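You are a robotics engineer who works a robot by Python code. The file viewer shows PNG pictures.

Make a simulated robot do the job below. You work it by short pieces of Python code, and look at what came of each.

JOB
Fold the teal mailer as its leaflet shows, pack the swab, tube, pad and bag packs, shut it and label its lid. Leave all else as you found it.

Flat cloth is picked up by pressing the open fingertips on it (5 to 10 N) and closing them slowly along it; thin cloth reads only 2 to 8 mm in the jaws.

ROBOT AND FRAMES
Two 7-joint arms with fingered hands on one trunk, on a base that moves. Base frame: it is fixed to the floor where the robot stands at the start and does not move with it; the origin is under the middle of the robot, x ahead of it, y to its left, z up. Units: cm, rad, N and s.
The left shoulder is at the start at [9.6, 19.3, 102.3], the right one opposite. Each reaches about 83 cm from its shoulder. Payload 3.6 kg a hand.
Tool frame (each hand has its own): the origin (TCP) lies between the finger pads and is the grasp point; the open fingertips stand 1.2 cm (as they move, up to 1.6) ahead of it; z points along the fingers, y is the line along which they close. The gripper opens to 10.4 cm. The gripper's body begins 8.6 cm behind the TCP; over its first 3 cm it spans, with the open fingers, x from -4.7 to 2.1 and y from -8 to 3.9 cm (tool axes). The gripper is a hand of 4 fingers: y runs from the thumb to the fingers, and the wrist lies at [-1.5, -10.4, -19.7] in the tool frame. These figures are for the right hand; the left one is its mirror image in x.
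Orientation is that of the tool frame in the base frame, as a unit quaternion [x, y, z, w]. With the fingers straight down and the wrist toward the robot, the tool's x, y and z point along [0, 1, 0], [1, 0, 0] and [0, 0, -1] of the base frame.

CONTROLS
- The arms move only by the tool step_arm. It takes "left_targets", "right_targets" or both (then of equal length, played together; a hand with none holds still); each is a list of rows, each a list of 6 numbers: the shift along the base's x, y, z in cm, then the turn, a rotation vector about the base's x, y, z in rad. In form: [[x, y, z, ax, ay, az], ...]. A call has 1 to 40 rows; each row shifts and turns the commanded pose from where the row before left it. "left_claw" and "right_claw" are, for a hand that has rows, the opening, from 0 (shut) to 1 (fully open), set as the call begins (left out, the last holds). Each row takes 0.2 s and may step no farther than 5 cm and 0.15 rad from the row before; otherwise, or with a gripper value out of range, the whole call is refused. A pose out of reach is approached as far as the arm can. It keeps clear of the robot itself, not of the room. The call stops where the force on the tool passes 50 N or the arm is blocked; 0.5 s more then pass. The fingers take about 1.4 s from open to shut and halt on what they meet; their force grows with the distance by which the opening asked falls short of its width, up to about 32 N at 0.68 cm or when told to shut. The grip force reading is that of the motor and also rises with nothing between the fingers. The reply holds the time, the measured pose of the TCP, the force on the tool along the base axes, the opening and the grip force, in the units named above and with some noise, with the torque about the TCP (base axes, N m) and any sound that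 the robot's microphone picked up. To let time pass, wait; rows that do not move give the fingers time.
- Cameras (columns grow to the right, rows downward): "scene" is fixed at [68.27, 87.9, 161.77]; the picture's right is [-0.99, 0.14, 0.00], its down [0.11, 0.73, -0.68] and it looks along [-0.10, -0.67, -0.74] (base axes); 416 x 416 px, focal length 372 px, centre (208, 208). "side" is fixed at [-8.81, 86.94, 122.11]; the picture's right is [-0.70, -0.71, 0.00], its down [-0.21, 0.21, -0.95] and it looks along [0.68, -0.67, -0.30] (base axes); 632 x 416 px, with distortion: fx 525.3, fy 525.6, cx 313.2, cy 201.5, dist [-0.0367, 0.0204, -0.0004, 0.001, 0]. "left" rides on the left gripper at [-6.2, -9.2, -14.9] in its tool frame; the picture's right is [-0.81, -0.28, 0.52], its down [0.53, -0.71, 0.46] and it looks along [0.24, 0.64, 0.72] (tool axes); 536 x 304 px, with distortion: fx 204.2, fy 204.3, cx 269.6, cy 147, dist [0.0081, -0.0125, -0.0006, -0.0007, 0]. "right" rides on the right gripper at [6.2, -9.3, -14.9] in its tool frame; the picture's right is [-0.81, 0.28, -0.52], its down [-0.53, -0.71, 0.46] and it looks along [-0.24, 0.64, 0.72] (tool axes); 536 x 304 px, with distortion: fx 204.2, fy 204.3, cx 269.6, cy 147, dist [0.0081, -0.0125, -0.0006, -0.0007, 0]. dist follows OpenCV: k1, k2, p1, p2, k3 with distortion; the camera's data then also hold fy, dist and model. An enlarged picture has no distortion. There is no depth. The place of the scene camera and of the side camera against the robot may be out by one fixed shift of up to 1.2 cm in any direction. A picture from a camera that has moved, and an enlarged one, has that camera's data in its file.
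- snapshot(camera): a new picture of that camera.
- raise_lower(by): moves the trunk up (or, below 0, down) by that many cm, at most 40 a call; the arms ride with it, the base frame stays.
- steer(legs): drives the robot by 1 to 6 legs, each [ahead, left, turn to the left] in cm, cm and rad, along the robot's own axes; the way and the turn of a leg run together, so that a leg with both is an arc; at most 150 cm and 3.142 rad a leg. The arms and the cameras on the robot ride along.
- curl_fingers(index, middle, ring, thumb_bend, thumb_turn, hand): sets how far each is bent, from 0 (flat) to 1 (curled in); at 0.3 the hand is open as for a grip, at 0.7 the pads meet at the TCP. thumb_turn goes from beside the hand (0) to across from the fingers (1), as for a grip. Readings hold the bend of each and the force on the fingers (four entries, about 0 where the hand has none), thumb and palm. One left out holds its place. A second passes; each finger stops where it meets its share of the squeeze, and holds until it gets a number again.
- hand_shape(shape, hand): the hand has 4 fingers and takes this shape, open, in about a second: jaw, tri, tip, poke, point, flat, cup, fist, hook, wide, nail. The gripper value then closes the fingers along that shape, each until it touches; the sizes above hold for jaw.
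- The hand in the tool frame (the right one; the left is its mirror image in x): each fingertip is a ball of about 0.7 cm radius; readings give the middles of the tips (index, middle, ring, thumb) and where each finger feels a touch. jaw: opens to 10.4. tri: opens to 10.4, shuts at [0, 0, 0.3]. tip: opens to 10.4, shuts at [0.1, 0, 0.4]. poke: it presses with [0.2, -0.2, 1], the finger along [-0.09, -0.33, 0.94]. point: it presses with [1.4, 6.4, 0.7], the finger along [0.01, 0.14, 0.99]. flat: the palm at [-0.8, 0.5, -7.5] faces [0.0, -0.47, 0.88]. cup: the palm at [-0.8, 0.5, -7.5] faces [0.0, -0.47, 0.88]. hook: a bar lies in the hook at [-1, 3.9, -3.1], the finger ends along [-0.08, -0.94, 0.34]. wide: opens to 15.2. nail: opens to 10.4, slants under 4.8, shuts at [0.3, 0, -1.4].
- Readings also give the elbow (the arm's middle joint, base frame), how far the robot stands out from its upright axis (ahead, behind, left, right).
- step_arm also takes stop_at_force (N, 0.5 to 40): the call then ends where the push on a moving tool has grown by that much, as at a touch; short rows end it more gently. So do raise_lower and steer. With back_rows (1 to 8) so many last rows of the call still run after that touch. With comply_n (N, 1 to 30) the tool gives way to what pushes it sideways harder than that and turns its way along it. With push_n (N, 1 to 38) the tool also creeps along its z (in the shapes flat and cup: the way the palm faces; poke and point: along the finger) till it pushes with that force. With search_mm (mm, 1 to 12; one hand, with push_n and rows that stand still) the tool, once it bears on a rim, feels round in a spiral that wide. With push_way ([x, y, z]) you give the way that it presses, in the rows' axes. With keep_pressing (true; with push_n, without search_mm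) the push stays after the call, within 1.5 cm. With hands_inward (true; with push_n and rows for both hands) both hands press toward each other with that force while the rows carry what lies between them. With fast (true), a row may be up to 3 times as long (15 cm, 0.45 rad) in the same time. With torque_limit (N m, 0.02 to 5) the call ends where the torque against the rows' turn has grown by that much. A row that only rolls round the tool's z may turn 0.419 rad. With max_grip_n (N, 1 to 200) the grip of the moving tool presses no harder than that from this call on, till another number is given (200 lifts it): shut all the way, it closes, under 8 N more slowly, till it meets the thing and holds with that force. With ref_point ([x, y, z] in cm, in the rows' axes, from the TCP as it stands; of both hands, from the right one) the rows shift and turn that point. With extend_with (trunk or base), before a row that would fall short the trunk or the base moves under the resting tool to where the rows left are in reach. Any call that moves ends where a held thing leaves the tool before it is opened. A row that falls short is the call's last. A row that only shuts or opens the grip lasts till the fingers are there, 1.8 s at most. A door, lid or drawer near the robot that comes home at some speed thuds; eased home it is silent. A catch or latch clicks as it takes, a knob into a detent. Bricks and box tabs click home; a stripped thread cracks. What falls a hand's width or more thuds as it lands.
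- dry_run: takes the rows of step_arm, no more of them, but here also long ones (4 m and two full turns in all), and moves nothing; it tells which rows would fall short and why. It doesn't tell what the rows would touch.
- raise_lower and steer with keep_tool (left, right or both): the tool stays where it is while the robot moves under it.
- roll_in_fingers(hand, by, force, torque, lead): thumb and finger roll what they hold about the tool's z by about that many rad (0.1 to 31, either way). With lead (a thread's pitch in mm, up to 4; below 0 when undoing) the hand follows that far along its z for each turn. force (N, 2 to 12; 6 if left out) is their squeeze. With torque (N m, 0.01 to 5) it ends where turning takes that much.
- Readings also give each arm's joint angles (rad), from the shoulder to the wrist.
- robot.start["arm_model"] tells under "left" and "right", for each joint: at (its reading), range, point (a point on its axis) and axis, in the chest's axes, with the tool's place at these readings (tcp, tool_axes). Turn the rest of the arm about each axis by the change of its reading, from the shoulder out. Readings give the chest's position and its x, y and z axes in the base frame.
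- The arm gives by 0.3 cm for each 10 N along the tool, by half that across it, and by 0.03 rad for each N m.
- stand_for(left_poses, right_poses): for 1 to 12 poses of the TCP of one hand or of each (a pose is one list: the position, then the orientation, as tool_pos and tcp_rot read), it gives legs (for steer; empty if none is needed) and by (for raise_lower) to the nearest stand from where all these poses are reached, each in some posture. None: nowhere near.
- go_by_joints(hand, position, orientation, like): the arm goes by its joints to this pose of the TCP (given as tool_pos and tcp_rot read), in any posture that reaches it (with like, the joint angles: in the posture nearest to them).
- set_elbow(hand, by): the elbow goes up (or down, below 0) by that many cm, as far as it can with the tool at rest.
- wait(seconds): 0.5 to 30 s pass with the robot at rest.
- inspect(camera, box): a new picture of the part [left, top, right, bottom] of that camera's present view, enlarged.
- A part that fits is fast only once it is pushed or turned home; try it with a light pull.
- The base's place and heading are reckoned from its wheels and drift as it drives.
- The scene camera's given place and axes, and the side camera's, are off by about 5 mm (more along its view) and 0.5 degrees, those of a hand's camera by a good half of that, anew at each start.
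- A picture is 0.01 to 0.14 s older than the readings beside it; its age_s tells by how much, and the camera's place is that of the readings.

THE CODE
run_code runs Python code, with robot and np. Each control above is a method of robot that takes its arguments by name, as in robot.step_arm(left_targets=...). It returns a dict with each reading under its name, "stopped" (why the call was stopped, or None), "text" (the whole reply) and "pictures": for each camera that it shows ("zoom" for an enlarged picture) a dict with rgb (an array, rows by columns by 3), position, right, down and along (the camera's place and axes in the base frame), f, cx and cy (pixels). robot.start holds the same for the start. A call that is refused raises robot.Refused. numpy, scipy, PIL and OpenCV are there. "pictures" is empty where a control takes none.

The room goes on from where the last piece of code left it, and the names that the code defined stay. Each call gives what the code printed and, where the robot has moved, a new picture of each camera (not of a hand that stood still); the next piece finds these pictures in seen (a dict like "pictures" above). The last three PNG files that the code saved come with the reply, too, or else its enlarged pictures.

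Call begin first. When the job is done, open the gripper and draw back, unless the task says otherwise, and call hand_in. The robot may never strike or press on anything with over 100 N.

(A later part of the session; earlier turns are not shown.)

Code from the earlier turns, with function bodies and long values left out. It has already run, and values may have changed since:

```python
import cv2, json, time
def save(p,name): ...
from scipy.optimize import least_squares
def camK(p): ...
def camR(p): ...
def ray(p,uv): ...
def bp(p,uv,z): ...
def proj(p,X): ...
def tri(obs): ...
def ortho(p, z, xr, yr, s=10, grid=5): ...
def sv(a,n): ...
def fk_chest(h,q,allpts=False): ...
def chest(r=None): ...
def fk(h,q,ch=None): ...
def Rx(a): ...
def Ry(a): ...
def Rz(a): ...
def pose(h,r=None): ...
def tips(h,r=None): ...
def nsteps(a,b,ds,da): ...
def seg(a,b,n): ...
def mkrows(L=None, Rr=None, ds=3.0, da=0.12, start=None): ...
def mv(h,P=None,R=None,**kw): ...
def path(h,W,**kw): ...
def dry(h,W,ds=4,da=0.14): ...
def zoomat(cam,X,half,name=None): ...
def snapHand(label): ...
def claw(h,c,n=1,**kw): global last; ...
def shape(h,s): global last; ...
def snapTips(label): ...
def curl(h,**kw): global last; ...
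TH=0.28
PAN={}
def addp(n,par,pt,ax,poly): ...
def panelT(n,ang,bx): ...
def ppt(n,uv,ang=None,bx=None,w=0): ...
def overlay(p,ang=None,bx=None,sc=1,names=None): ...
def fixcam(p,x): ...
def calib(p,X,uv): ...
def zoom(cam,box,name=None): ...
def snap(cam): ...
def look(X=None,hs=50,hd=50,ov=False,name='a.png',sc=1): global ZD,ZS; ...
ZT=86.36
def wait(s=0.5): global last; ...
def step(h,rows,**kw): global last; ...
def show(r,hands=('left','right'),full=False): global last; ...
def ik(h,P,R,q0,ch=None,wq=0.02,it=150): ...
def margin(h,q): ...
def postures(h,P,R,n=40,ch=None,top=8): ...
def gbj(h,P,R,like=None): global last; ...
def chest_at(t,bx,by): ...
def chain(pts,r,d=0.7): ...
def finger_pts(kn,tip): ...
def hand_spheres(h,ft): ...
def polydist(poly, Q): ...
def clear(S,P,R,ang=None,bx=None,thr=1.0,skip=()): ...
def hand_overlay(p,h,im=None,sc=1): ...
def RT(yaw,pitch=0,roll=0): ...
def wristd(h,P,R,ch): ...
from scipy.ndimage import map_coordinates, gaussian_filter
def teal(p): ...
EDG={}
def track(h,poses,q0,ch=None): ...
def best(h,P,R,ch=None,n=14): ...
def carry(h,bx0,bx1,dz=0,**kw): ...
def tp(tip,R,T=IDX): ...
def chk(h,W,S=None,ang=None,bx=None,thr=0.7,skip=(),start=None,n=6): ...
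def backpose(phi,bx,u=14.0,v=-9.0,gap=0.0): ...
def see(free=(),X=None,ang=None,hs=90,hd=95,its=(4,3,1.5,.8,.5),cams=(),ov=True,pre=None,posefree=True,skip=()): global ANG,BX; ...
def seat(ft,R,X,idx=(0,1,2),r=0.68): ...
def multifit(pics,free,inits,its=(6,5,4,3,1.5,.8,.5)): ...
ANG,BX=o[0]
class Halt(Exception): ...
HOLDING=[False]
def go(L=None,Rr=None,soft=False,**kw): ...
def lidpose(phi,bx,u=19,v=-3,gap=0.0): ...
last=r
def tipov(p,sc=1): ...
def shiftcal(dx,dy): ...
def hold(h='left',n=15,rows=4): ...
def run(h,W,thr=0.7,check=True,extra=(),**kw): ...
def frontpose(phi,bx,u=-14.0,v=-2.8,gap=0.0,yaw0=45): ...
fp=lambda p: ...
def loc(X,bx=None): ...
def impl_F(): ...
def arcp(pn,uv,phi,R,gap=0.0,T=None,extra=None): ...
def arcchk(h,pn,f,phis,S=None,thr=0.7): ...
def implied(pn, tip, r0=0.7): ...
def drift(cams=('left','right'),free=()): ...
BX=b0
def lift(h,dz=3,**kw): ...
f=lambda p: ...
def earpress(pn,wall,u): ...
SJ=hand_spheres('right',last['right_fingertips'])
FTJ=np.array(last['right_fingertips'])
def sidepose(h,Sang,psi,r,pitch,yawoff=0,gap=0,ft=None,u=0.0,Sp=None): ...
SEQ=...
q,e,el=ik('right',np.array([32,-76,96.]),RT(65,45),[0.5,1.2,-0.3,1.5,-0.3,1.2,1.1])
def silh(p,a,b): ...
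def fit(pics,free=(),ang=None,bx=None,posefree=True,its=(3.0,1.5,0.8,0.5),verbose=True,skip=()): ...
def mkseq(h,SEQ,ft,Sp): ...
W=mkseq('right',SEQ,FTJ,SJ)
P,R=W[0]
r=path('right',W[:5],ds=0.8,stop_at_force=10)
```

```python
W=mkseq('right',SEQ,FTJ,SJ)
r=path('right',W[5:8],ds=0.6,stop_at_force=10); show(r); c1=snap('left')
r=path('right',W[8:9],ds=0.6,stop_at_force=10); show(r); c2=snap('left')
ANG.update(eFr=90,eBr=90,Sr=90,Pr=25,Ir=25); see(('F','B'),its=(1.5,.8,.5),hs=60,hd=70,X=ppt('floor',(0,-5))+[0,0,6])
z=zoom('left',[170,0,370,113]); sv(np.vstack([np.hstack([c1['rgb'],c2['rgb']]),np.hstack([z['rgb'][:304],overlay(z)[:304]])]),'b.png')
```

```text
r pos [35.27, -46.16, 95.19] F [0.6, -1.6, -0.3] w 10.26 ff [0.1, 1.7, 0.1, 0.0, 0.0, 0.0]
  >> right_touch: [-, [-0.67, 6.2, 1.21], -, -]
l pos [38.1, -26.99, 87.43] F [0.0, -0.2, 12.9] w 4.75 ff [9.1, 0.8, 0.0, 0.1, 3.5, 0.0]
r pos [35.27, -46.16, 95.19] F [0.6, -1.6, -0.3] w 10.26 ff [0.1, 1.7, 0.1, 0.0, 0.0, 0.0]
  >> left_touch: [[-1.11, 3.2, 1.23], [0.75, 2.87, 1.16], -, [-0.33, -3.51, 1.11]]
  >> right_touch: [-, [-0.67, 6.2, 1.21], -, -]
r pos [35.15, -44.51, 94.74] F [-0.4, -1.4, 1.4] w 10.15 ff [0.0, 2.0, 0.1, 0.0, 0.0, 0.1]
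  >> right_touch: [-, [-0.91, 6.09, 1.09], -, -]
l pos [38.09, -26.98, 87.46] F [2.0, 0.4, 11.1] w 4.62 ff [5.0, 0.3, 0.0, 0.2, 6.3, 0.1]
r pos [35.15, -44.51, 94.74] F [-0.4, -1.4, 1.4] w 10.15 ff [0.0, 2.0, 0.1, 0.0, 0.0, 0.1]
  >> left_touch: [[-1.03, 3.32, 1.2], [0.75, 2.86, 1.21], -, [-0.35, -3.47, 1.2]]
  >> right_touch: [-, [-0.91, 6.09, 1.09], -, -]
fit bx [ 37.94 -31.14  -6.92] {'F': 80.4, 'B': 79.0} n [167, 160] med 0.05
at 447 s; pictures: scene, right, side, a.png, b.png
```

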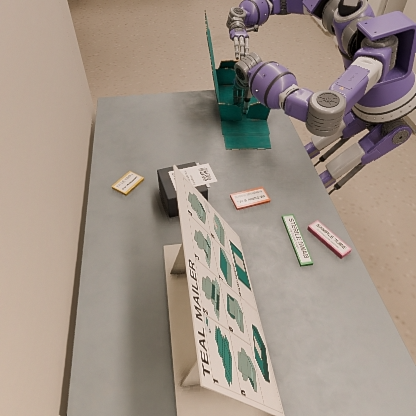

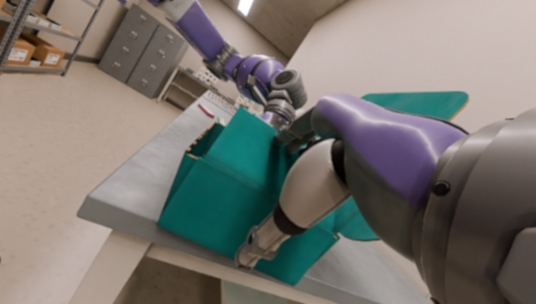

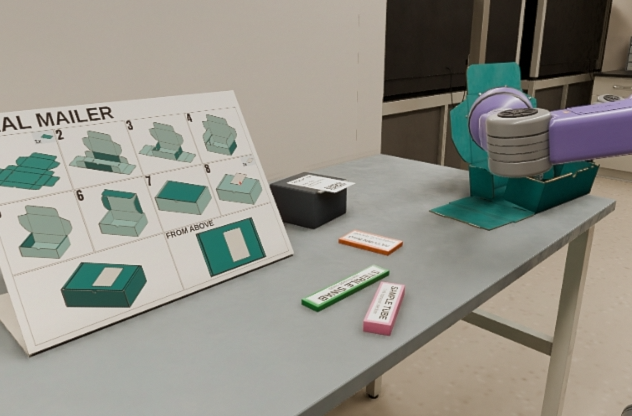

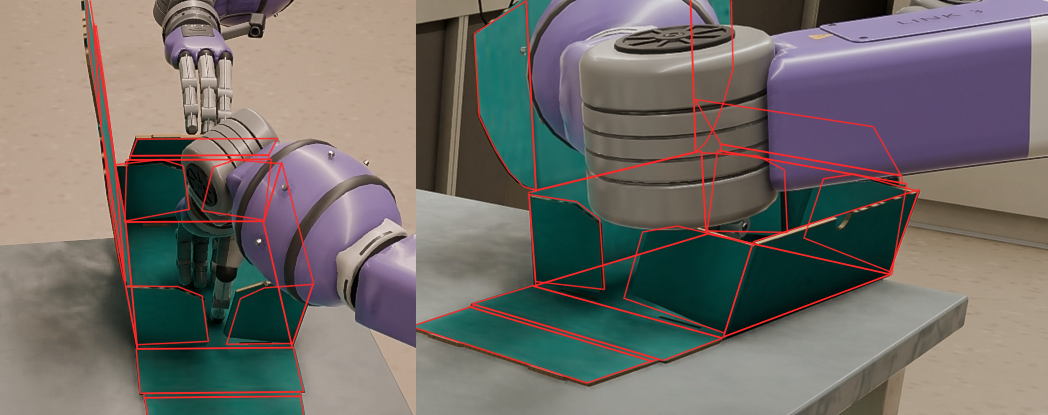

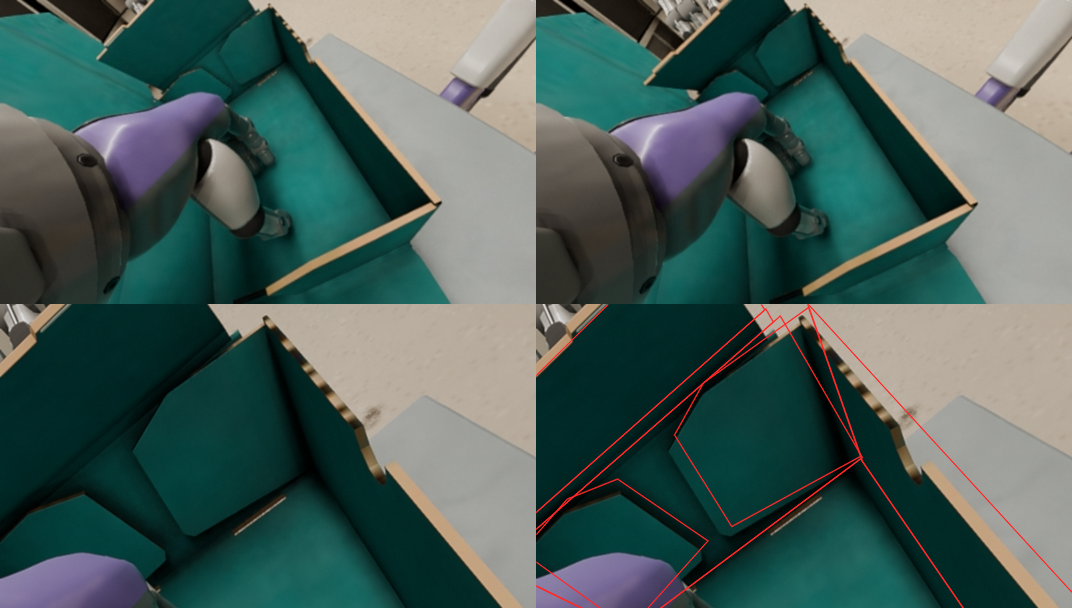

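```python
r=path('right',W[9:10],ds=0.5,stop_at_force=12); show(r); c1=snap('left')
r=path('right',W[10:11],ds=0.5,stop_at_force=12); show(r); c2=snap('left'); print(loc(tips('right')))
ANG.update(Pr=47,Ir=47); see(('F','B'),its=(1.5,.8,.5),hs=60,hd=70,X=ppt('floor',(0,-5))+[0,0,6])
z=zoom('left',[150,0,350,113]); z2=zoom('right',[100,80,400,304]); sv(np.vstack([np.hstack([c1['rgb'],c2['rgb']]),np.hstack([z['rgb'][:304],z2['rgb'][:304]])]),'b.png')
```

```text
r pos [35.62, -43.55, 93.74] F [-1.0, -1.2, 1.1] w 10.24 ff [0.0, 2.0, 0.0, 0.0, 0.0, 0.1]
  >> right_touch: [-, [-0.9, 6.13, 1.19], -, -]
l pos [38.07, -26.99, 87.43] F [-0.3, -0.2, 11.7] w 4.75 ff [4.4, 1.5, 0.1, 0.1, 6.2, 0.0]
r pos [35.62, -43.55, 93.74] F [-1.0, -1.2, 1.1] w 10.24 ff [0.0, 2.0, 0.0, 0.0, 0.0, 0.1]
  >> left_touch: [[-0.98, 3.14, 1.18], [0.73, 2.87, 1.14], -, [-0.41, -3.51, 1.21]]
  >> right_touch: [-, [-0.9, 6.13, 1.19], -, -]
r pos [35.47, -43.34, 92.82] F [1.6, -0.3, 3.2] w 10.39 ff [0.4, 2.0, 0.0, 0.1, 0.0, 0.0]
  >> right_touch: [[0.64, 5.74, 0.94], [-1.09, 6.18, 1.06], -, -]
l pos [38.11, -27.01, 87.41] F [-0.1, -0.5, 12.9] w 4.79 ff [7.1, 0.9, 0.1, 0.1, 4.6, 0.0]
r pos [35.47, -43.34, 92.82] F [1.6, -0.3, 3.2] w 10.39 ff [0.4, 2.0, 0.0, 0.1, 0.0, 0.0]
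  >> left_touch: [[-1.02, 3.18, 1.23], [0.79, 2.87, 1.19], -, [-0.43, -3.47, 1.09]]
  >> right_touch: [[0.64, 5.74, 0.94], [-1.09, 6.18, 1.06], -, -]
[[ -1.61  -6.89   8.67]
 [  0.06  -6.82   8.76]
 [  1.79  -7.07   8.97]
 [ -1.02 -17.74   3.76]]
fit bx [ 37.93 -31.1   -6.91] {'F': 81.5, 'B': 79.3} n [172, 163] med 0.07
at 449 s; pictures: scene, right, side, a.png, b.png
```

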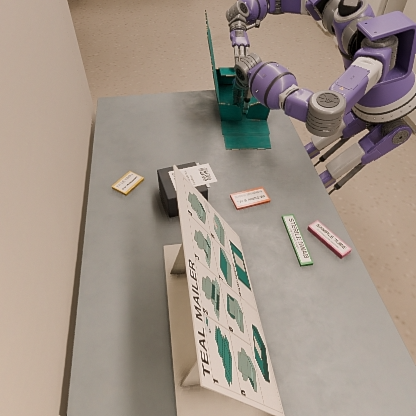

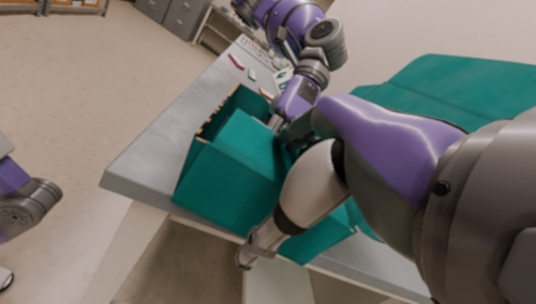

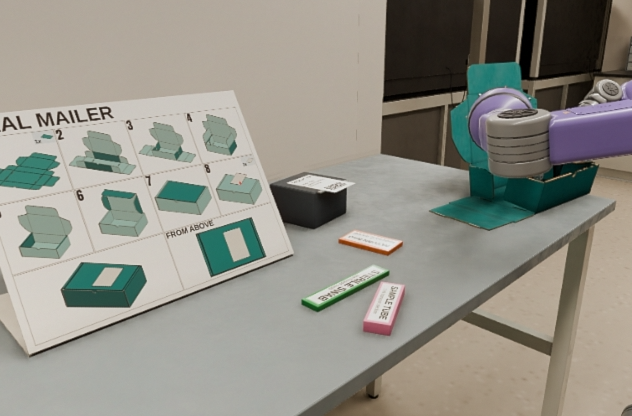

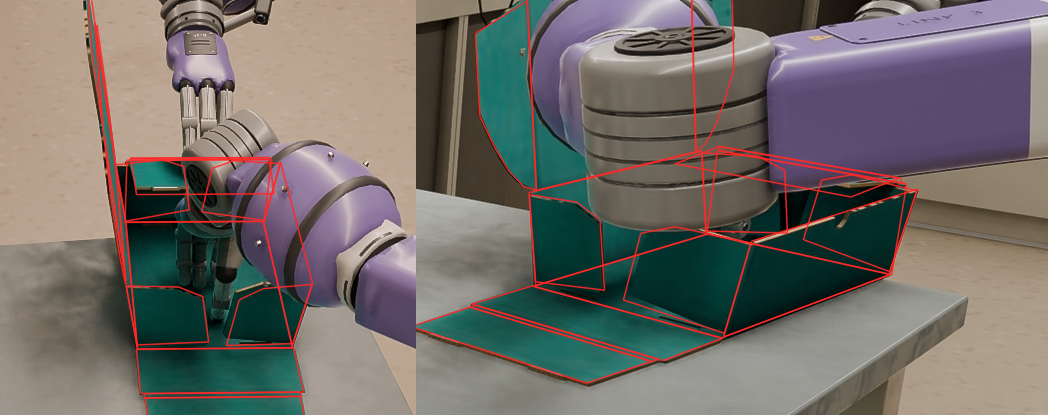

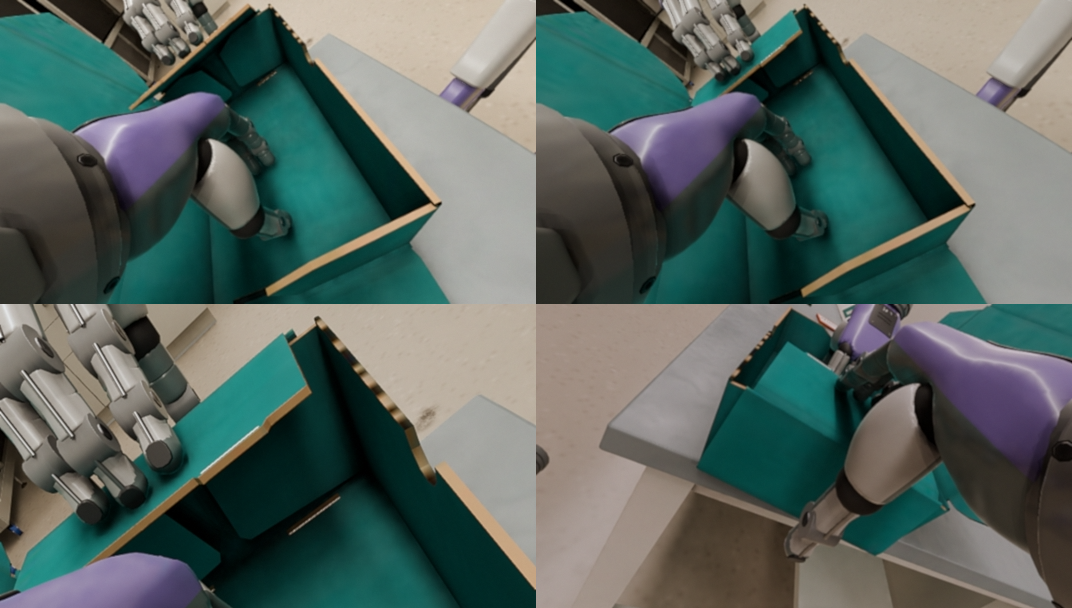

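```python
def wl(u,v,z): return Rz(BX[2])@np.array([u,v,z])+[BX[0],BX[1],ZT]
def rollstep(h,beta,r,zt,curlfirst=True):
    sg=-1 if h=='right' else 1; b=np.radians(beta)
    F=np.array([0.7,7.4+0.3*np.cos(b)])+r*np.array([np.cos(b),-np.sin(b)])+0.9*np.array([np.sin(b),np.cos(b)]); T=np.array([-0.9,zt])
    d=F-T; pitch=np.degrees(np.arctan2(d[1],d[0])); ft=np.array(last[h+'_fingertips'])
    bend=float(np.clip(0.3+(5.9-(ft[3,1]+np.linalg.norm(d)))/13.1,0.3,0.72))
    R=RT(BX[2]-sg*90,pitch); P=wl(-1.0,sg*(12.4-T[0]),T[1])-R@ft[3]
    mv(h,P,R,ds=0.4,da=0.04,quiet=True,stop_at_force=15)
    curl(h,index=bend,middle=bend,ring=bend); show(last,[h]); print('   beta',beta,'bend',round(bend,2),last[h+'_bend'],np.round(loc(tips(h))[[1,3]],1).tolist())
curl('right',thumb_bend=0.62,thumb_turn=1.0); wait(0.8); show(last,['right']); print(last['right_fingertips'],last['right_bend'],loc(tips('right')))
cs=[]
for b_,r_,z_ in ((15,4.9,5.2),(30,4.9,4.9),(45,4.9,4.5)):
    rollstep('right',b_,r_,z_); cs.append(snap('left')['rgb'])
cs.append(snap('right')['rgb']); sv(np.vstack([np.hstack(cs[:2]),np.hstack(cs[2:])]),'b.png')
```

```text
r pos [35.44, -43.36, 92.8] F [0.2, 0.0, 1.8] w 6.18 ff [0.0, 1.8, 0.0, 0.0, 0.1, 0.1]
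  >> right_touch: [-, [-1.14, 6.01, 1.15], -, -]
[[0.62, 5.94, 0.32], [-1.1, 5.86, 0.44], [-2.78, 5.9, -0.04], [-0.03, -1.77, 0.26]] [0.3, 0.3, 0.3, 0.5, 1.0] [[ -1.63  -6.95   8.65]
 [  0.09  -6.96   8.5 ]
 [  1.77  -7.12   8.95]
 [ -0.96 -13.97   5.46]]
r pos [35.52, -42.71, 92.49] F [-0.3, -0.9, 2.3] w 6.2 ff [0.1, 2.2, 0.0, 0.1, 1.9, 0.1]
  >> right_touch: [-, [-1.11, 5.56, 1.1], -, [-0.02, -1.21, 0.39]]
   beta 15 bend 0.36 [0.3, 0.33, 0.35, 0.61, 1.0] [[0.2, -6.4, 7.5], [-0.9, -13.5, 5.4]]
r pos [35.57, -42.39, 91.66] F [1.2, -1.8, 4.1] w 5.77 ff [0.1, 2.2, 0.1, 0.0, 3.8, 0.1]
  >> right_touch: [-, [-1.13, 4.89, 1.05], -, [-0.08, -1.38, 0.4]]
   beta 30 bend 0.4 [0.35, 0.37, 0.4, 0.49, 1.0] [[0.1, -6.6, 5.7], [-0.9, -13.4, 4.6]]
r pos [35.41, -42.27, 91.35] F [0.7, -1.1, 2.9] w 4.49 ff [2.2, 0.7, 0.0, 0.0, 4.5, 0.1]
  >> right_touch: [[0.57, 3.48, 0.76], [-1.3, 3.66, 0.99], -, [-0.1, -1.49, 0.27]]
   beta 45 bend 0.47 [0.46, 0.44, 0.46, 0.5, 1.0] [[-0.0, -7.4, 4.8], [-1.0, -13.5, 4.6]]
at 459 s; pictures: scene, right, side, b.png
```

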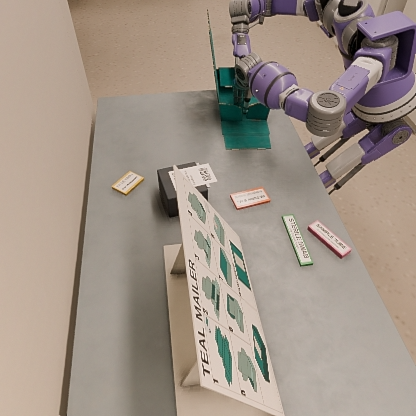

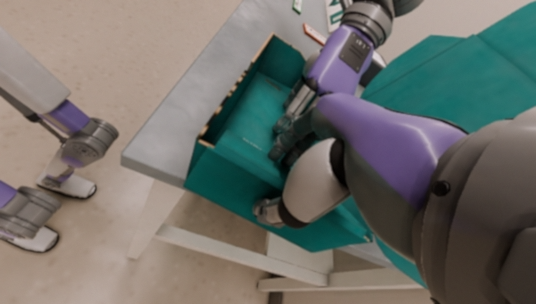

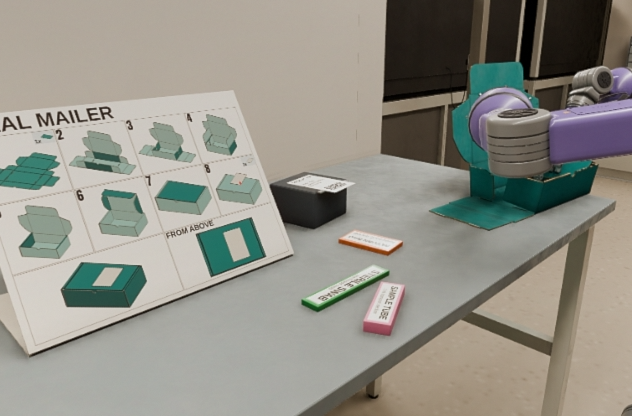

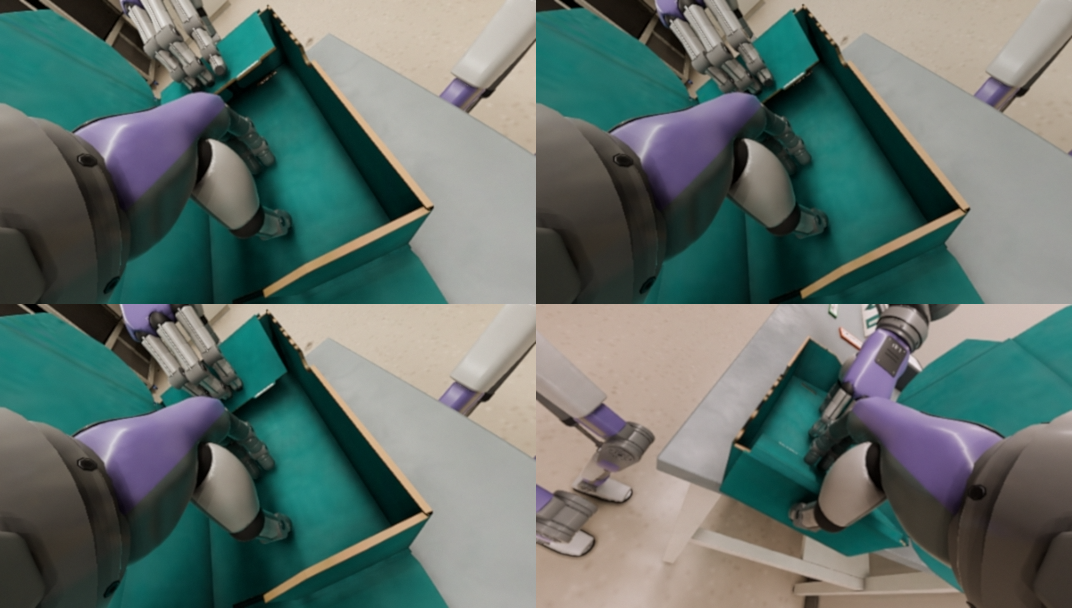

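```python
cs=[]
for b_,r_,z_ in ((60,4.8,4.0),(74,4.7,3.4),(86,4.6,3.0)):
    rollstep('right',b_,r_,z_); cs.append(zoom('left',[170,0,370,113])['rgb'][:304])
cs.append(snap('right')['rgb']); sv(np.vstack([np.hstack(cs[:2]),np.hstack(cs[2:])]),'b.png'); print(last['text'][-500:])
```

```text
r pos [35.44, -42.04, 90.55] F [-0.4, -0.7, 4.7] w 3.89 ff [3.4, 0.5, 0.3, 0.0, 5.8, 0.0]
  >> right_touch: [[0.58, 2.72, 0.72], [-1.09, 2.78, 0.91], -, [-0.1, -1.72, 0.43]]
   beta 60 bend 0.55 [0.52, 0.5, 0.54, 0.61, 1.0] [[-0.1, -7.9, 3.6], [-1.1, -13.5, 3.9]]
r pos [35.39, -41.73, 90.26] F [-1.2, -1.4, 7.6] w 3.59 ff [1.5, 2.2, 3.4, 0.0, 7.5, 0.1]
  >> right_touch: [[0.65, 2.16, 0.85], [-1.28, 2.28, 1.05], [-2.98, 2.05, 0.57], [-0.09, -1.92, 0.44]]
   beta 74 bend 0.64 [0.55, 0.54, 0.58, 0.62, 1.0] [[-0.1, -8.3, 3.2], [-1.2, -13.3, 3.5]]
r pos [35.3, -41.49, 89.93] F [-2.4, -1.4, 12.2] w 3.4 ff [2.9, 3.7, 3.8, 0.0, 8.6, 0.0]
  >> right_touch: [[0.7, 1.81, 0.85], [-1.28, 1.86, 1.13], [-2.92, 1.61, 0.53], [-0.09, -2.08, 0.37]]
   beta 86 bend 0.72 [0.56, 0.57, 0.6, 0.61, 1.0] [[-0.1, -8.3, 2.9], [-1.3, -13.2, 3.2]]
[-2.93, 1.89, 0.15], [-0.08, -2.57, 0.44]]
right_touch: [[0.7, 1.81, 0.85], [-1.28, 1.86, 1.13], [-2.92, 1.61, 0.53], [-0.09, -2.08, 0.37]]
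right_joint angles: [1.662, 0.958, -1.052, 2.154, -1.52, 1.243, 2.784]
right_elbow: [20.87, -75.3, 103.24]
trunk travel left (down, up): [-34.3, 19.3]
robot x, y, heading: [-5.94, -31.8, 0.004]
stands out: [51.1, 27.6, 46.7, 50.5]
chest position: [0.49, -31.85, 112.27]
chest axes: [[0.8488, -0.0002, -0.5287], [0.0004, 1.0, 0.0002], [0.5287, -0.0004, 0.8488]]
at 465 s; pictures: scene, right, side, b.png
```

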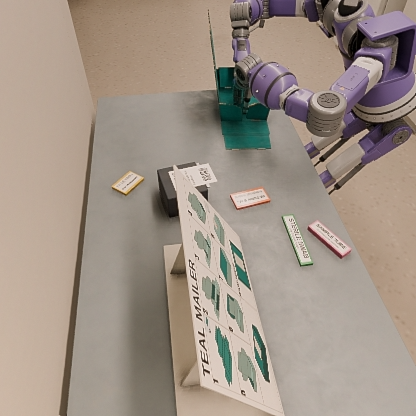

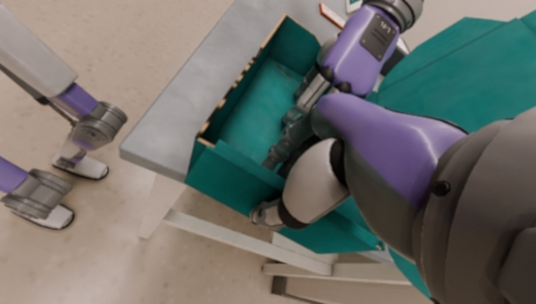

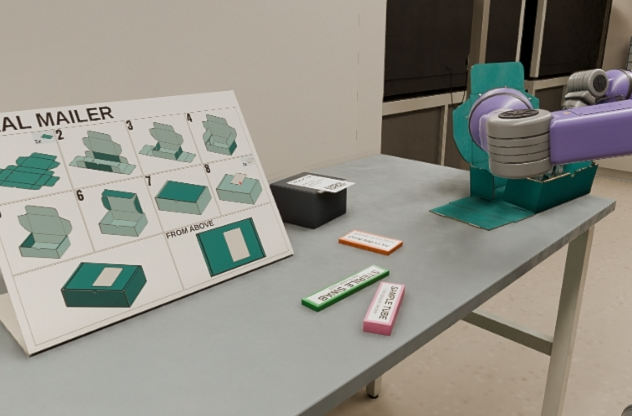

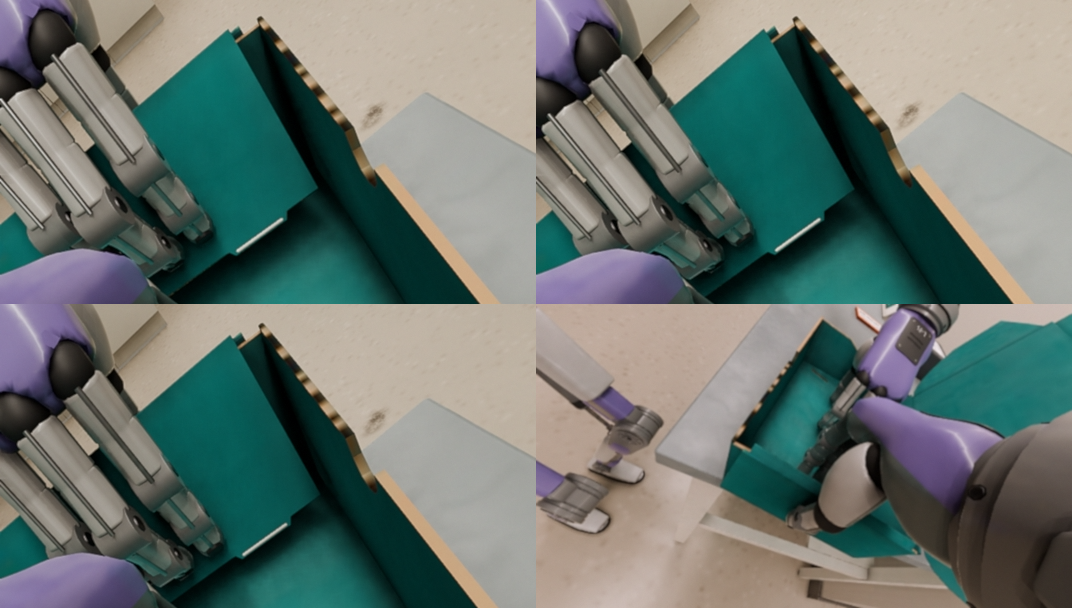

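```python
z1=zoom('right',[160,115,250,166]); z2=zoom('left',[225,0,315,51]); z3=zoomat('scene',ppt('floor',(4,-11))+[0,0,5],22)
sv(np.hstack([z1['rgb'],z2['rgb']]),'a.png'); sv(z3['rgb'],'b.png')
see(('F','B'),its=(1.5,.8,.5),ov=False); wait(1); show(last)
```

```text
fit bx [ 37.96 -31.16  -6.92] {'F': 83.5, 'B': 81.1} n [260, 211] med 0.08
l pos [38.09, -27.03, 87.54] F [0.2, -1.6, 14.5] w 4.6 ff [3.7, 2.1, 0.1, 0.1, 8.3, 0.1]
r pos [35.3, -41.5, 89.93] F [-3.3, -1.9, 12.3] w 3.4 ff [2.9, 3.7, 3.9, 0.0, 8.3, 0.0]
  >> left_touch: [[-1.05, 3.15, 1.18], [0.72, 2.88, 1.26], -, [-0.48, -3.53, 1.22]]
  >> right_touch: [[0.77, 1.74, 0.88], [-1.34, 1.83, 1.08], [-2.99, 1.67, 0.59], [-0.04, -2.08, 0.38]]
at 466 s; pictures: scene, side, b.png, a.png
```

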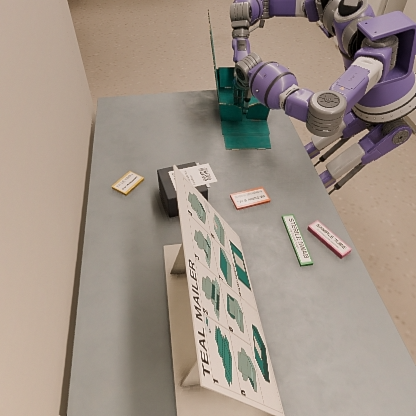

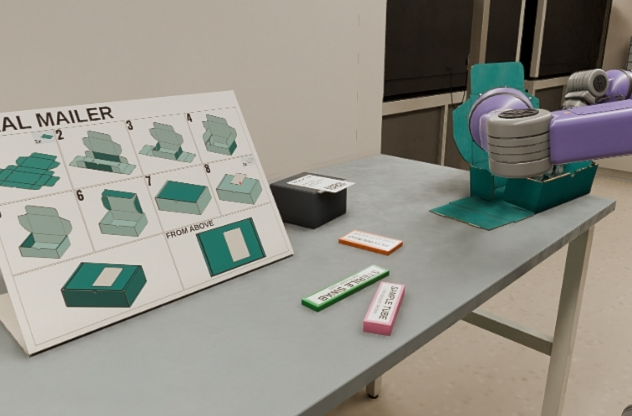

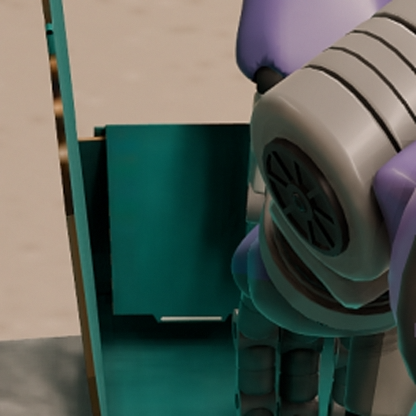

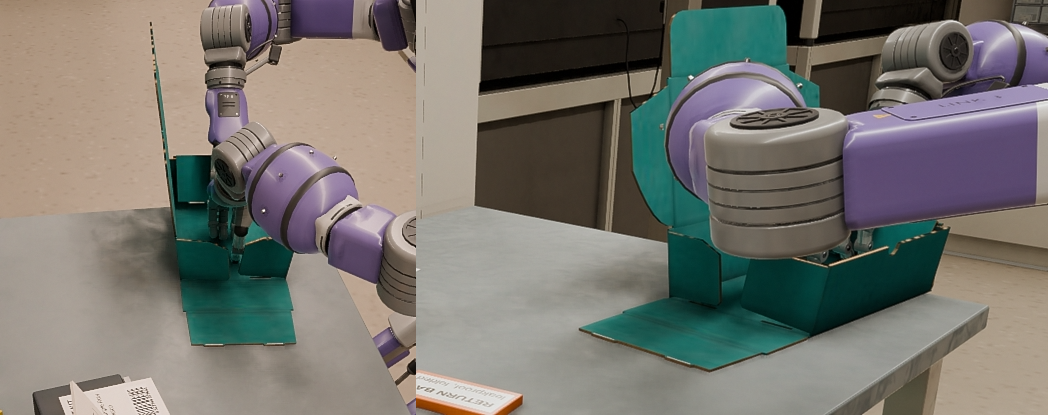

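```python
z4=zoom('left',[240,55,320,100])
sv(np.vstack([np.hstack([z1['rgb'][:300],z2['rgb'][:300]]),np.hstack([z4['rgb'][:300],cv2.convertScaleAbs(z4['rgb'][:300],alpha=2.5)])]),'a.png')
print(tri([(z3,(157,320)),(z3,(157,320.01))])[0] if 0 else '')
for nm,p,uv in (('scene rear tab end',z3,(160,319)),('scene tab other end',z3,(221,319)),('scene I rear corner',z3,(113,315)),('scene I top rear',z3,(106,125))):
    print(nm,[np.round(loc(bp(p,uv,ZT+z)),2).tolist() for z in ((0,0.5,1,1.5) if 'top' not in nm else (7.3,7.6,7.9))])
```

```text
scene rear tab end [[5.28, -10.18, 0.0], [5.35, -9.31, 0.5], [5.42, -8.43, 1.0], [5.49, -7.56, 1.5]]
scene tab other end [[2.75, -10.15, 0.0], [2.84, -9.28, 0.5], [2.93, -8.4, 1.0], [3.02, -7.53, 1.5]]
scene I rear corner [[7.2, -10.52, 0.0], [7.26, -9.65, 0.5], [7.32, -8.77, 1.0], [7.38, -7.89, 1.5]]
scene I top rear [[7.63, -12.38, 7.3], [7.67, -11.79, 7.6], [7.71, -11.2, 7.9]]
at 466 s; pictures: a.png
```

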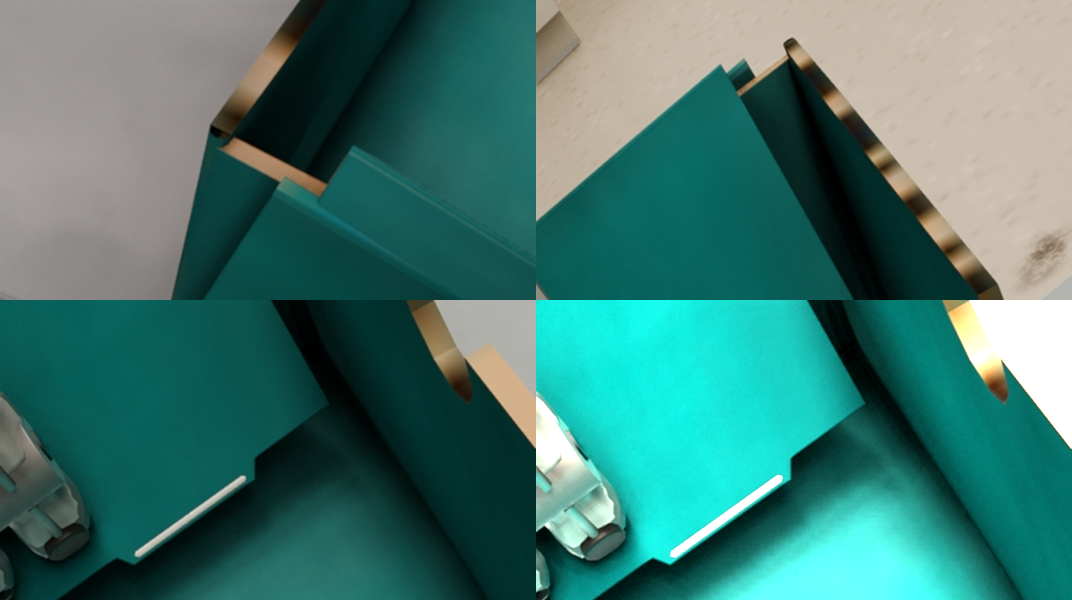

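```python
ANG.update(Pr=60,Ir=90)
P,R=pose('right'); mv('right',P+[0,0,0.7],R,ds=0.3,quiet=True); curl('right',index=0.52,middle=0.5,ring=0.53); wait(0.5); show(last); print(np.round(loc(tips('right')),1).tolist())
lift('left',3); lift('left',7); claw('left',0.4,2)
see(('F','B','eBl','eFl'),its=(1.5,.8,.5),cams=('left',)); show(last,['right'])
def earpose(pn,wall,a,uv,yaw):
    R=RT(BX[2]+yaw); return ppt(pn,uv,{**ANG,wall:a},w=-TH/2)-R@[0,0,0.3],R
SLj=hand_spheres('left',last['left_fingertips'])
for a in (82,92): print(clear(SLj,*earpose('eBl','B',a,(12.2,17.2),-84),{**ANG,'B':a},BX,1.0))
```

```text
l pos [38.1, -27.01, 87.5] F [-0.1, -1.7, 13.5] w 4.78 ff [6.4, 0.5, 0.0, 0.1, 6.1, 0.0]
r pos [35.38, -41.72, 90.19] F [-0.1, -1.4, 0.9] w 3.84 ff [1.2, 0.0, 0.0, 0.0, 1.5, 0.0]
  >> left_touch: [[-1.04, 3.17, 1.24], [0.64, 2.93, 1.21], -, [-0.39, -3.47, 1.24]]
  >> right_touch: [[0.69, 1.9, 1.01], -, -, [-0.2, -2.07, 0.46]]
[[-2.0, -8.3, 3.0], [-0.1, -7.7, 3.0], [1.6, -7.9, 3.5], [-1.0, -13.5, 3.4]]
fit bx [ 38.07 -31.2   -6.36] {'F': 85.9, 'B': 81.5, 'eBl': 28.7, 'eFl': 42.5} n [235, 190, 67] med 0.08
r pos [35.57, -41.72, 90.03] F [-1.0, -0.2, 0.9] w 3.81 ff [1.2, 0.1, 0.0, 0.0, 1.4, 0.0]
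  >> right_touch: [[0.72, 2.05, 0.99], -, -, [-0.18, -2.12, 0.44]]
[('index', 'eBl', 0.8), ('middle', 'B', 0.3), ('middle', 'lid', 0.6), ('middle', 'eBl', -0.7), ('middle', 'Dl', 0.4), ('ring', 'B', -0.1), ('ring', 'lid', 0.3), ('ring', 'eBl', -0.3), ('ring', 'Dl', -0.8), ('thumb', 'eBl', 0.3), ('palm', 'Dl', -1.3)]
[('index', 'eBl', 0.8), ('middle', 'B', -0.2), ('middle', 'lid', 0.1), ('middle', 'eBl', -0.7), ('middle', 'Dl', -0.3), ('ring', 'B', 0.1), ('ring', 'lid', 0.6), ('ring', 'eBl', 0.1), ('ring', 'Dl', 0.1), ('thumb', 'eBl', 0.3), ('palm', 'Dl', -0.7)]
at 473 s; pictures: scene, right, left, side, a.png
```

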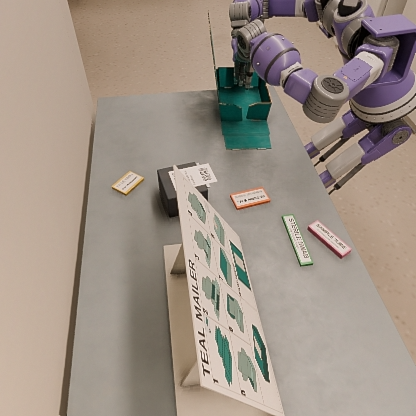

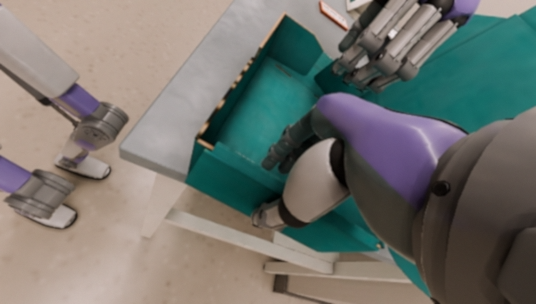

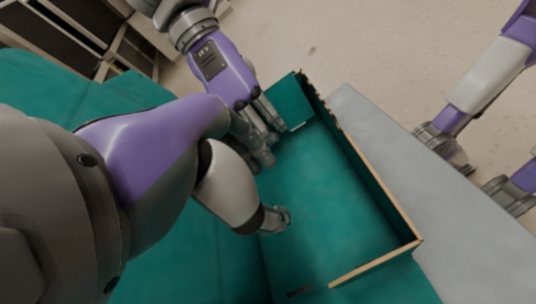

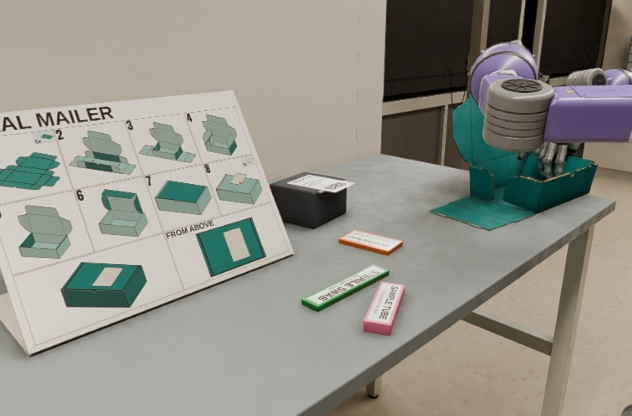

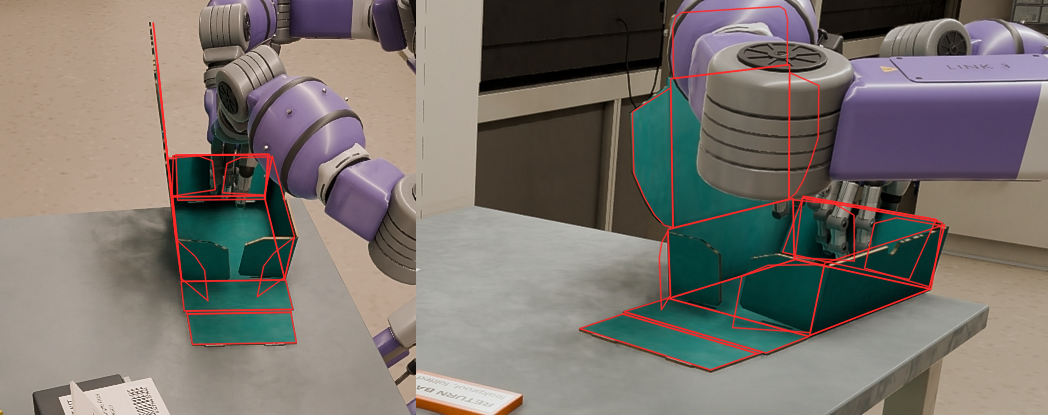

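```python
ANG.update(eBl=81,eFl=79,F=84)
for a in (82,92): print(clear(SLj,*earpose('eBl','B',a,(12.2,17.6),-84),{**ANG,'B':a},BX,1.0))
P,R=earpose('eBl','B',ANG['B'],(12.2,17.6),-84)
run('left',[(P+[0,0,7],R),(P,R)],thr=0.5,ds=1.5,quiet=True,stop_at_force=5)
claw('left',0,1,max_grip_n=14); wait(0.5); show(last)
HOLDING[0]=True
W=[earpose('eBl','B',a,(12.2,17.6),-84) for a in (86,90)]
r=path('left',W,ds=0.15,stop_at_force=9,soft=True); show(r)
HOLDING[0]=False
see(('F','B'),its=(3,1.5,.8,.5),ang={'B':86},pre=('B',));
```

```text
[]
[('ring', 'lid', 0.8), ('ring', 'Dl', 0.8), ('palm', 'lid', 0.3), ('palm', 'Dl', 0.2), ('wrist', 'Dl', 0.8)]
 seg 0 {}
 seg 1 {}
l pos [42.58, -18.38, 91.65] F [-1.7, -2.0, -0.4] w 0.47 ff [2.2, 4.0, 0.1, 0.0, 5.1, 0.0]
r pos [35.59, -41.71, 90.01] F [0.9, 1.0, 0.0] w 3.68 ff [1.2, 0.1, 0.0, 0.0, 0.7, 0.1]
  >> left_touch: [[-0.36, -0.23, 0.26], [1.29, 0.42, 0.44], -, [-0.21, -0.62, 0.16]]
  >> right_touch: [[0.63, 2.1, 1.07], -, -, [-0.28, -2.05, 0.41]]
l pos [42.08, -18.65, 91.09] F [-1.1, -1.2, 1.3] w 0.39 ff [6.1, 4.6, 0.2, 0.0, 10.1, 0.1]
  >> left_touch: [[-0.3, -0.3, 0.19], [1.24, 0.21, 0.35], [2.86, 0.73, -0.07], [-0.13, -0.55, 0.13]]
l pos [42.08, -18.65, 91.09] F [-1.1, -1.2, 1.3] w 0.39 ff [6.1, 4.6, 0.2, 0.0, 10.1, 0.1]
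r pos [35.59, -41.71, 90.02] F [0.4, 1.3, 0.6] w 3.6 ff [1.2, 0.1, 0.0, 0.0, 0.3, 0.0]
  >> left_touch: [[-0.3, -0.3, 0.19], [1.24, 0.21, 0.35], [2.86, 0.73, -0.07], [-0.13, -0.55, 0.13]]
  >> right_touch: [[0.76, 1.98, 0.92], -, -, -]
fit bx [ 38.33 -30.98  -5.82] {'F': 82.9, 'B': 85.5} n [229, 194] med 0.07
at 485 s; pictures: scene, left, side, a.png
```

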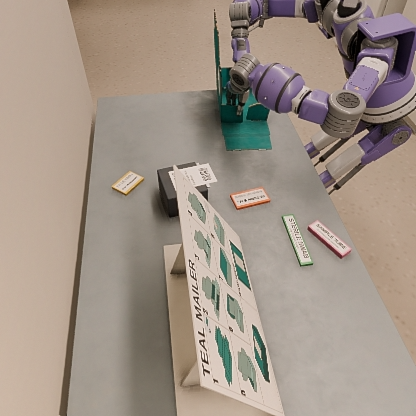

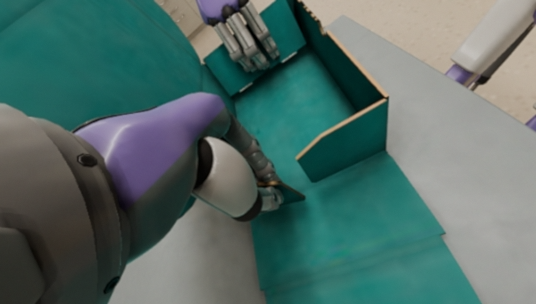

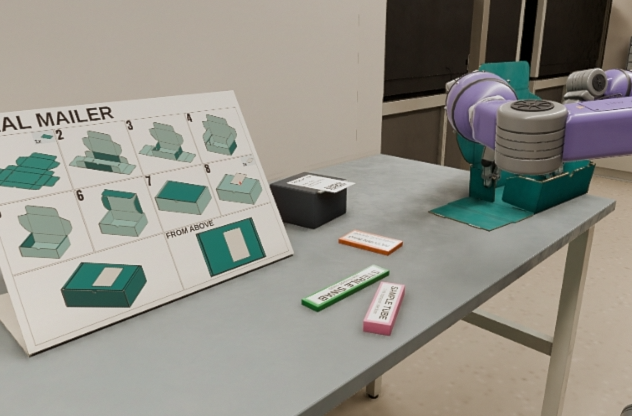

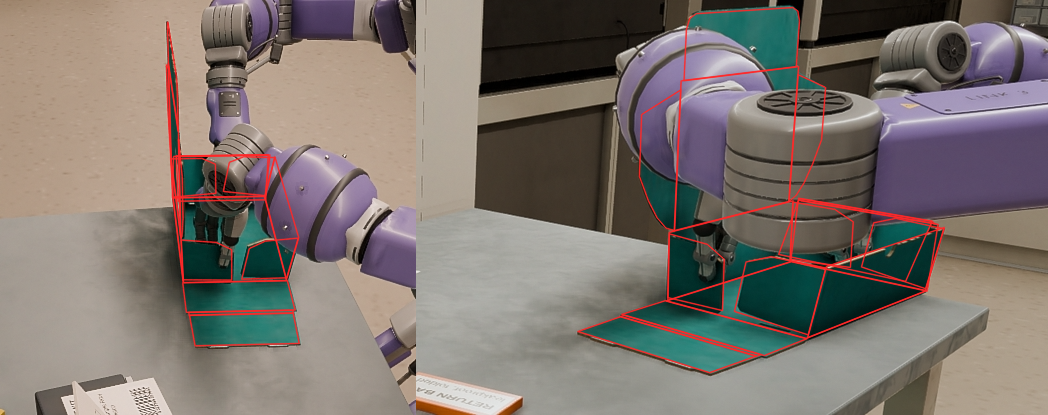

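```python
HOLDING[0]=True
r=step('left',[[-0.08,0,-0.1,0,0,0]]*4,stop_at_force=5); show(r); HOLDING[0]=False
see(('F','B'),its=(3,1.5,.8,.5),ang={'B':88},pre=('B',),ov=False)
curl('right',index=0.62,middle=0.62,ring=0.62); wait(0.5); show(last); print(np.round(loc(tips('right')),1).tolist())
z=zoom('left',[190,0,390,113]); z1=zoom('right',[160,115,250,166]); sv(np.hstack([z['rgb'][:300],z1['rgb'][:300]]),'b.png')
```

```text
l pos [41.65, -18.55, 90.63] F [-0.8, 0.3, 3.8] w 0.28 ff [6.6, 3.9, 0.2, 0.0, 10.0, 0.0]
r pos [35.54, -41.72, 90.03] F [1.0, 1.3, 0.3] w 4.11 ff [0.1, 0.3, 0.4, 0.1, 0.0, 0.1]
  >> left_touch: [[-0.34, -0.27, 0.3], [1.3, 0.2, 0.28], -, [-0.14, -0.45, 0.22]]
  >> right_touch: [-, -, [-2.88, 2.28, 0.58], -]
fit bx [ 38.38 -30.96  -5.4 ] {'F': 83.0, 'B': 89.4} n [208, 189] med 0.05
l pos [41.65, -18.53, 90.61] F [-0.1, -0.8, 3.5] w 0.27 ff [6.1, 4.3, 0.2, 0.0, 9.9, 0.1]
r pos [35.56, -41.77, 90.02] F [1.6, 1.9, -0.2] w 2.65 ff [1.8, 0.1, 0.0, 0.1, 0.0, 0.0]
  >> left_touch: [[-0.31, -0.25, 0.25], [1.31, 0.18, 0.3], -, [0.03, -0.45, 0.15]]
  >> right_touch: [[0.66, 1.01, 0.51], -, -, -]
[[-2.4, -9.5, 3.2], [-0.6, -9.2, 3.2], [0.9, -9.2, 3.4], [-1.7, -13.6, 3.3]]
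at 489 s; pictures: scene, right, left, side, a.png, b.png
```

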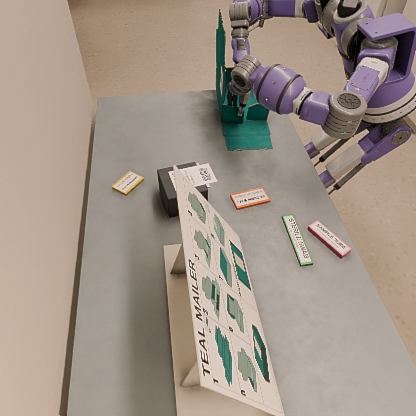

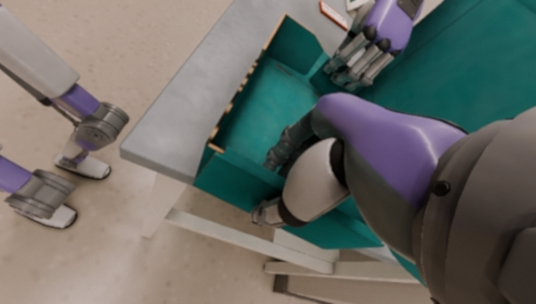

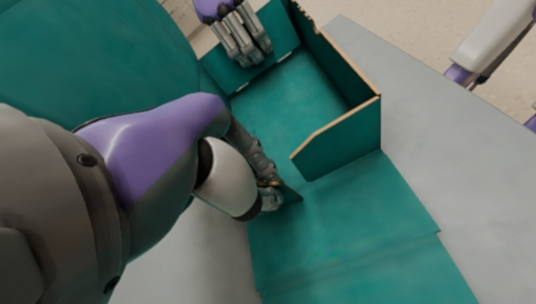

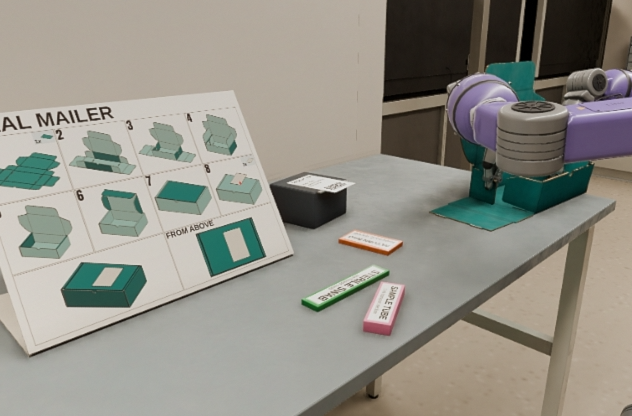

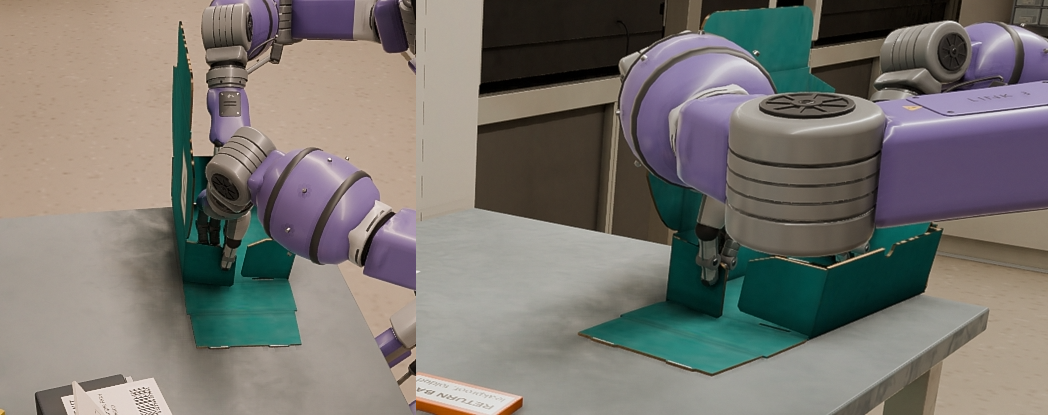

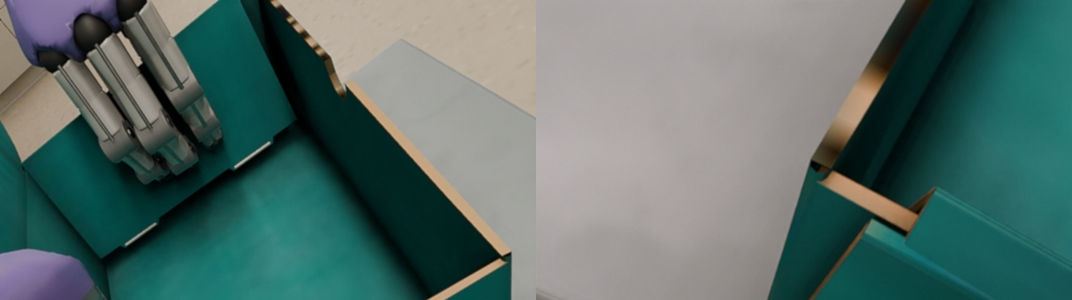

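```python
cs=[]
for bf,bt in ((0.67,0.64),(0.72,0.64),(0.77,0.64)):
    curl('right',index=bf,middle=bf,ring=bf,thumb_bend=bt); show(last,['right']); wait(0.5); show(last); print(np.round(loc(tips('right')),1).tolist())
    cs.append(zoom('left',[190,0,390,113])['rgb'][:300])
    if sum(last['right_finger forces'][:3])>9: break
cs.append(zoom('right',[160,115,250,166])['rgb'][:300]); cs+= [cs[-1]*0]*(4-len(cs)); sv(np.vstack([np.hstack(cs[:2]),np.hstack(cs[2:])]),'b.png')
```

```text
r pos [35.64, -41.75, 90.06] F [-0.4, -1.5, 1.3] w 1.36 ff [2.4, 4.3, 3.4, 0.0, 12.3, 0.0]
  >> right_touch: [[0.64, 0.73, 0.6], [-1.2, 0.85, 0.64], [-2.88, 0.75, 0.1], [0.01, -1.0, 0.26]]
l pos [41.68, -18.52, 90.6] F [2.5, -0.4, 3.6] w 0.22 ff [7.9, 2.8, 0.1, 0.0, 11.0, 0.1]
r pos [35.66, -41.75, 90.07] F [-1.2, -1.1, 0.6] w 1.36 ff [2.4, 4.2, 3.4, 0.0, 12.3, 0.0]
  >> left_touch: [[-0.49, -0.3, 0.28], [1.21, 0.03, 0.31], -, [-0.05, -0.54, 0.25]]
  >> right_touch: [[0.55, 0.69, 0.55], [-1.17, 0.82, 0.55], [-2.75, 0.66, 0.09], [-0.05, -1.02, 0.32]]
[[-2.2, -9.8, 3.1], [-0.4, -9.9, 3.2], [1.2, -9.8, 3.7], [-1.7, -12.6, 3.5]]
at 490 s; pictures: scene, right, side, b.png
```

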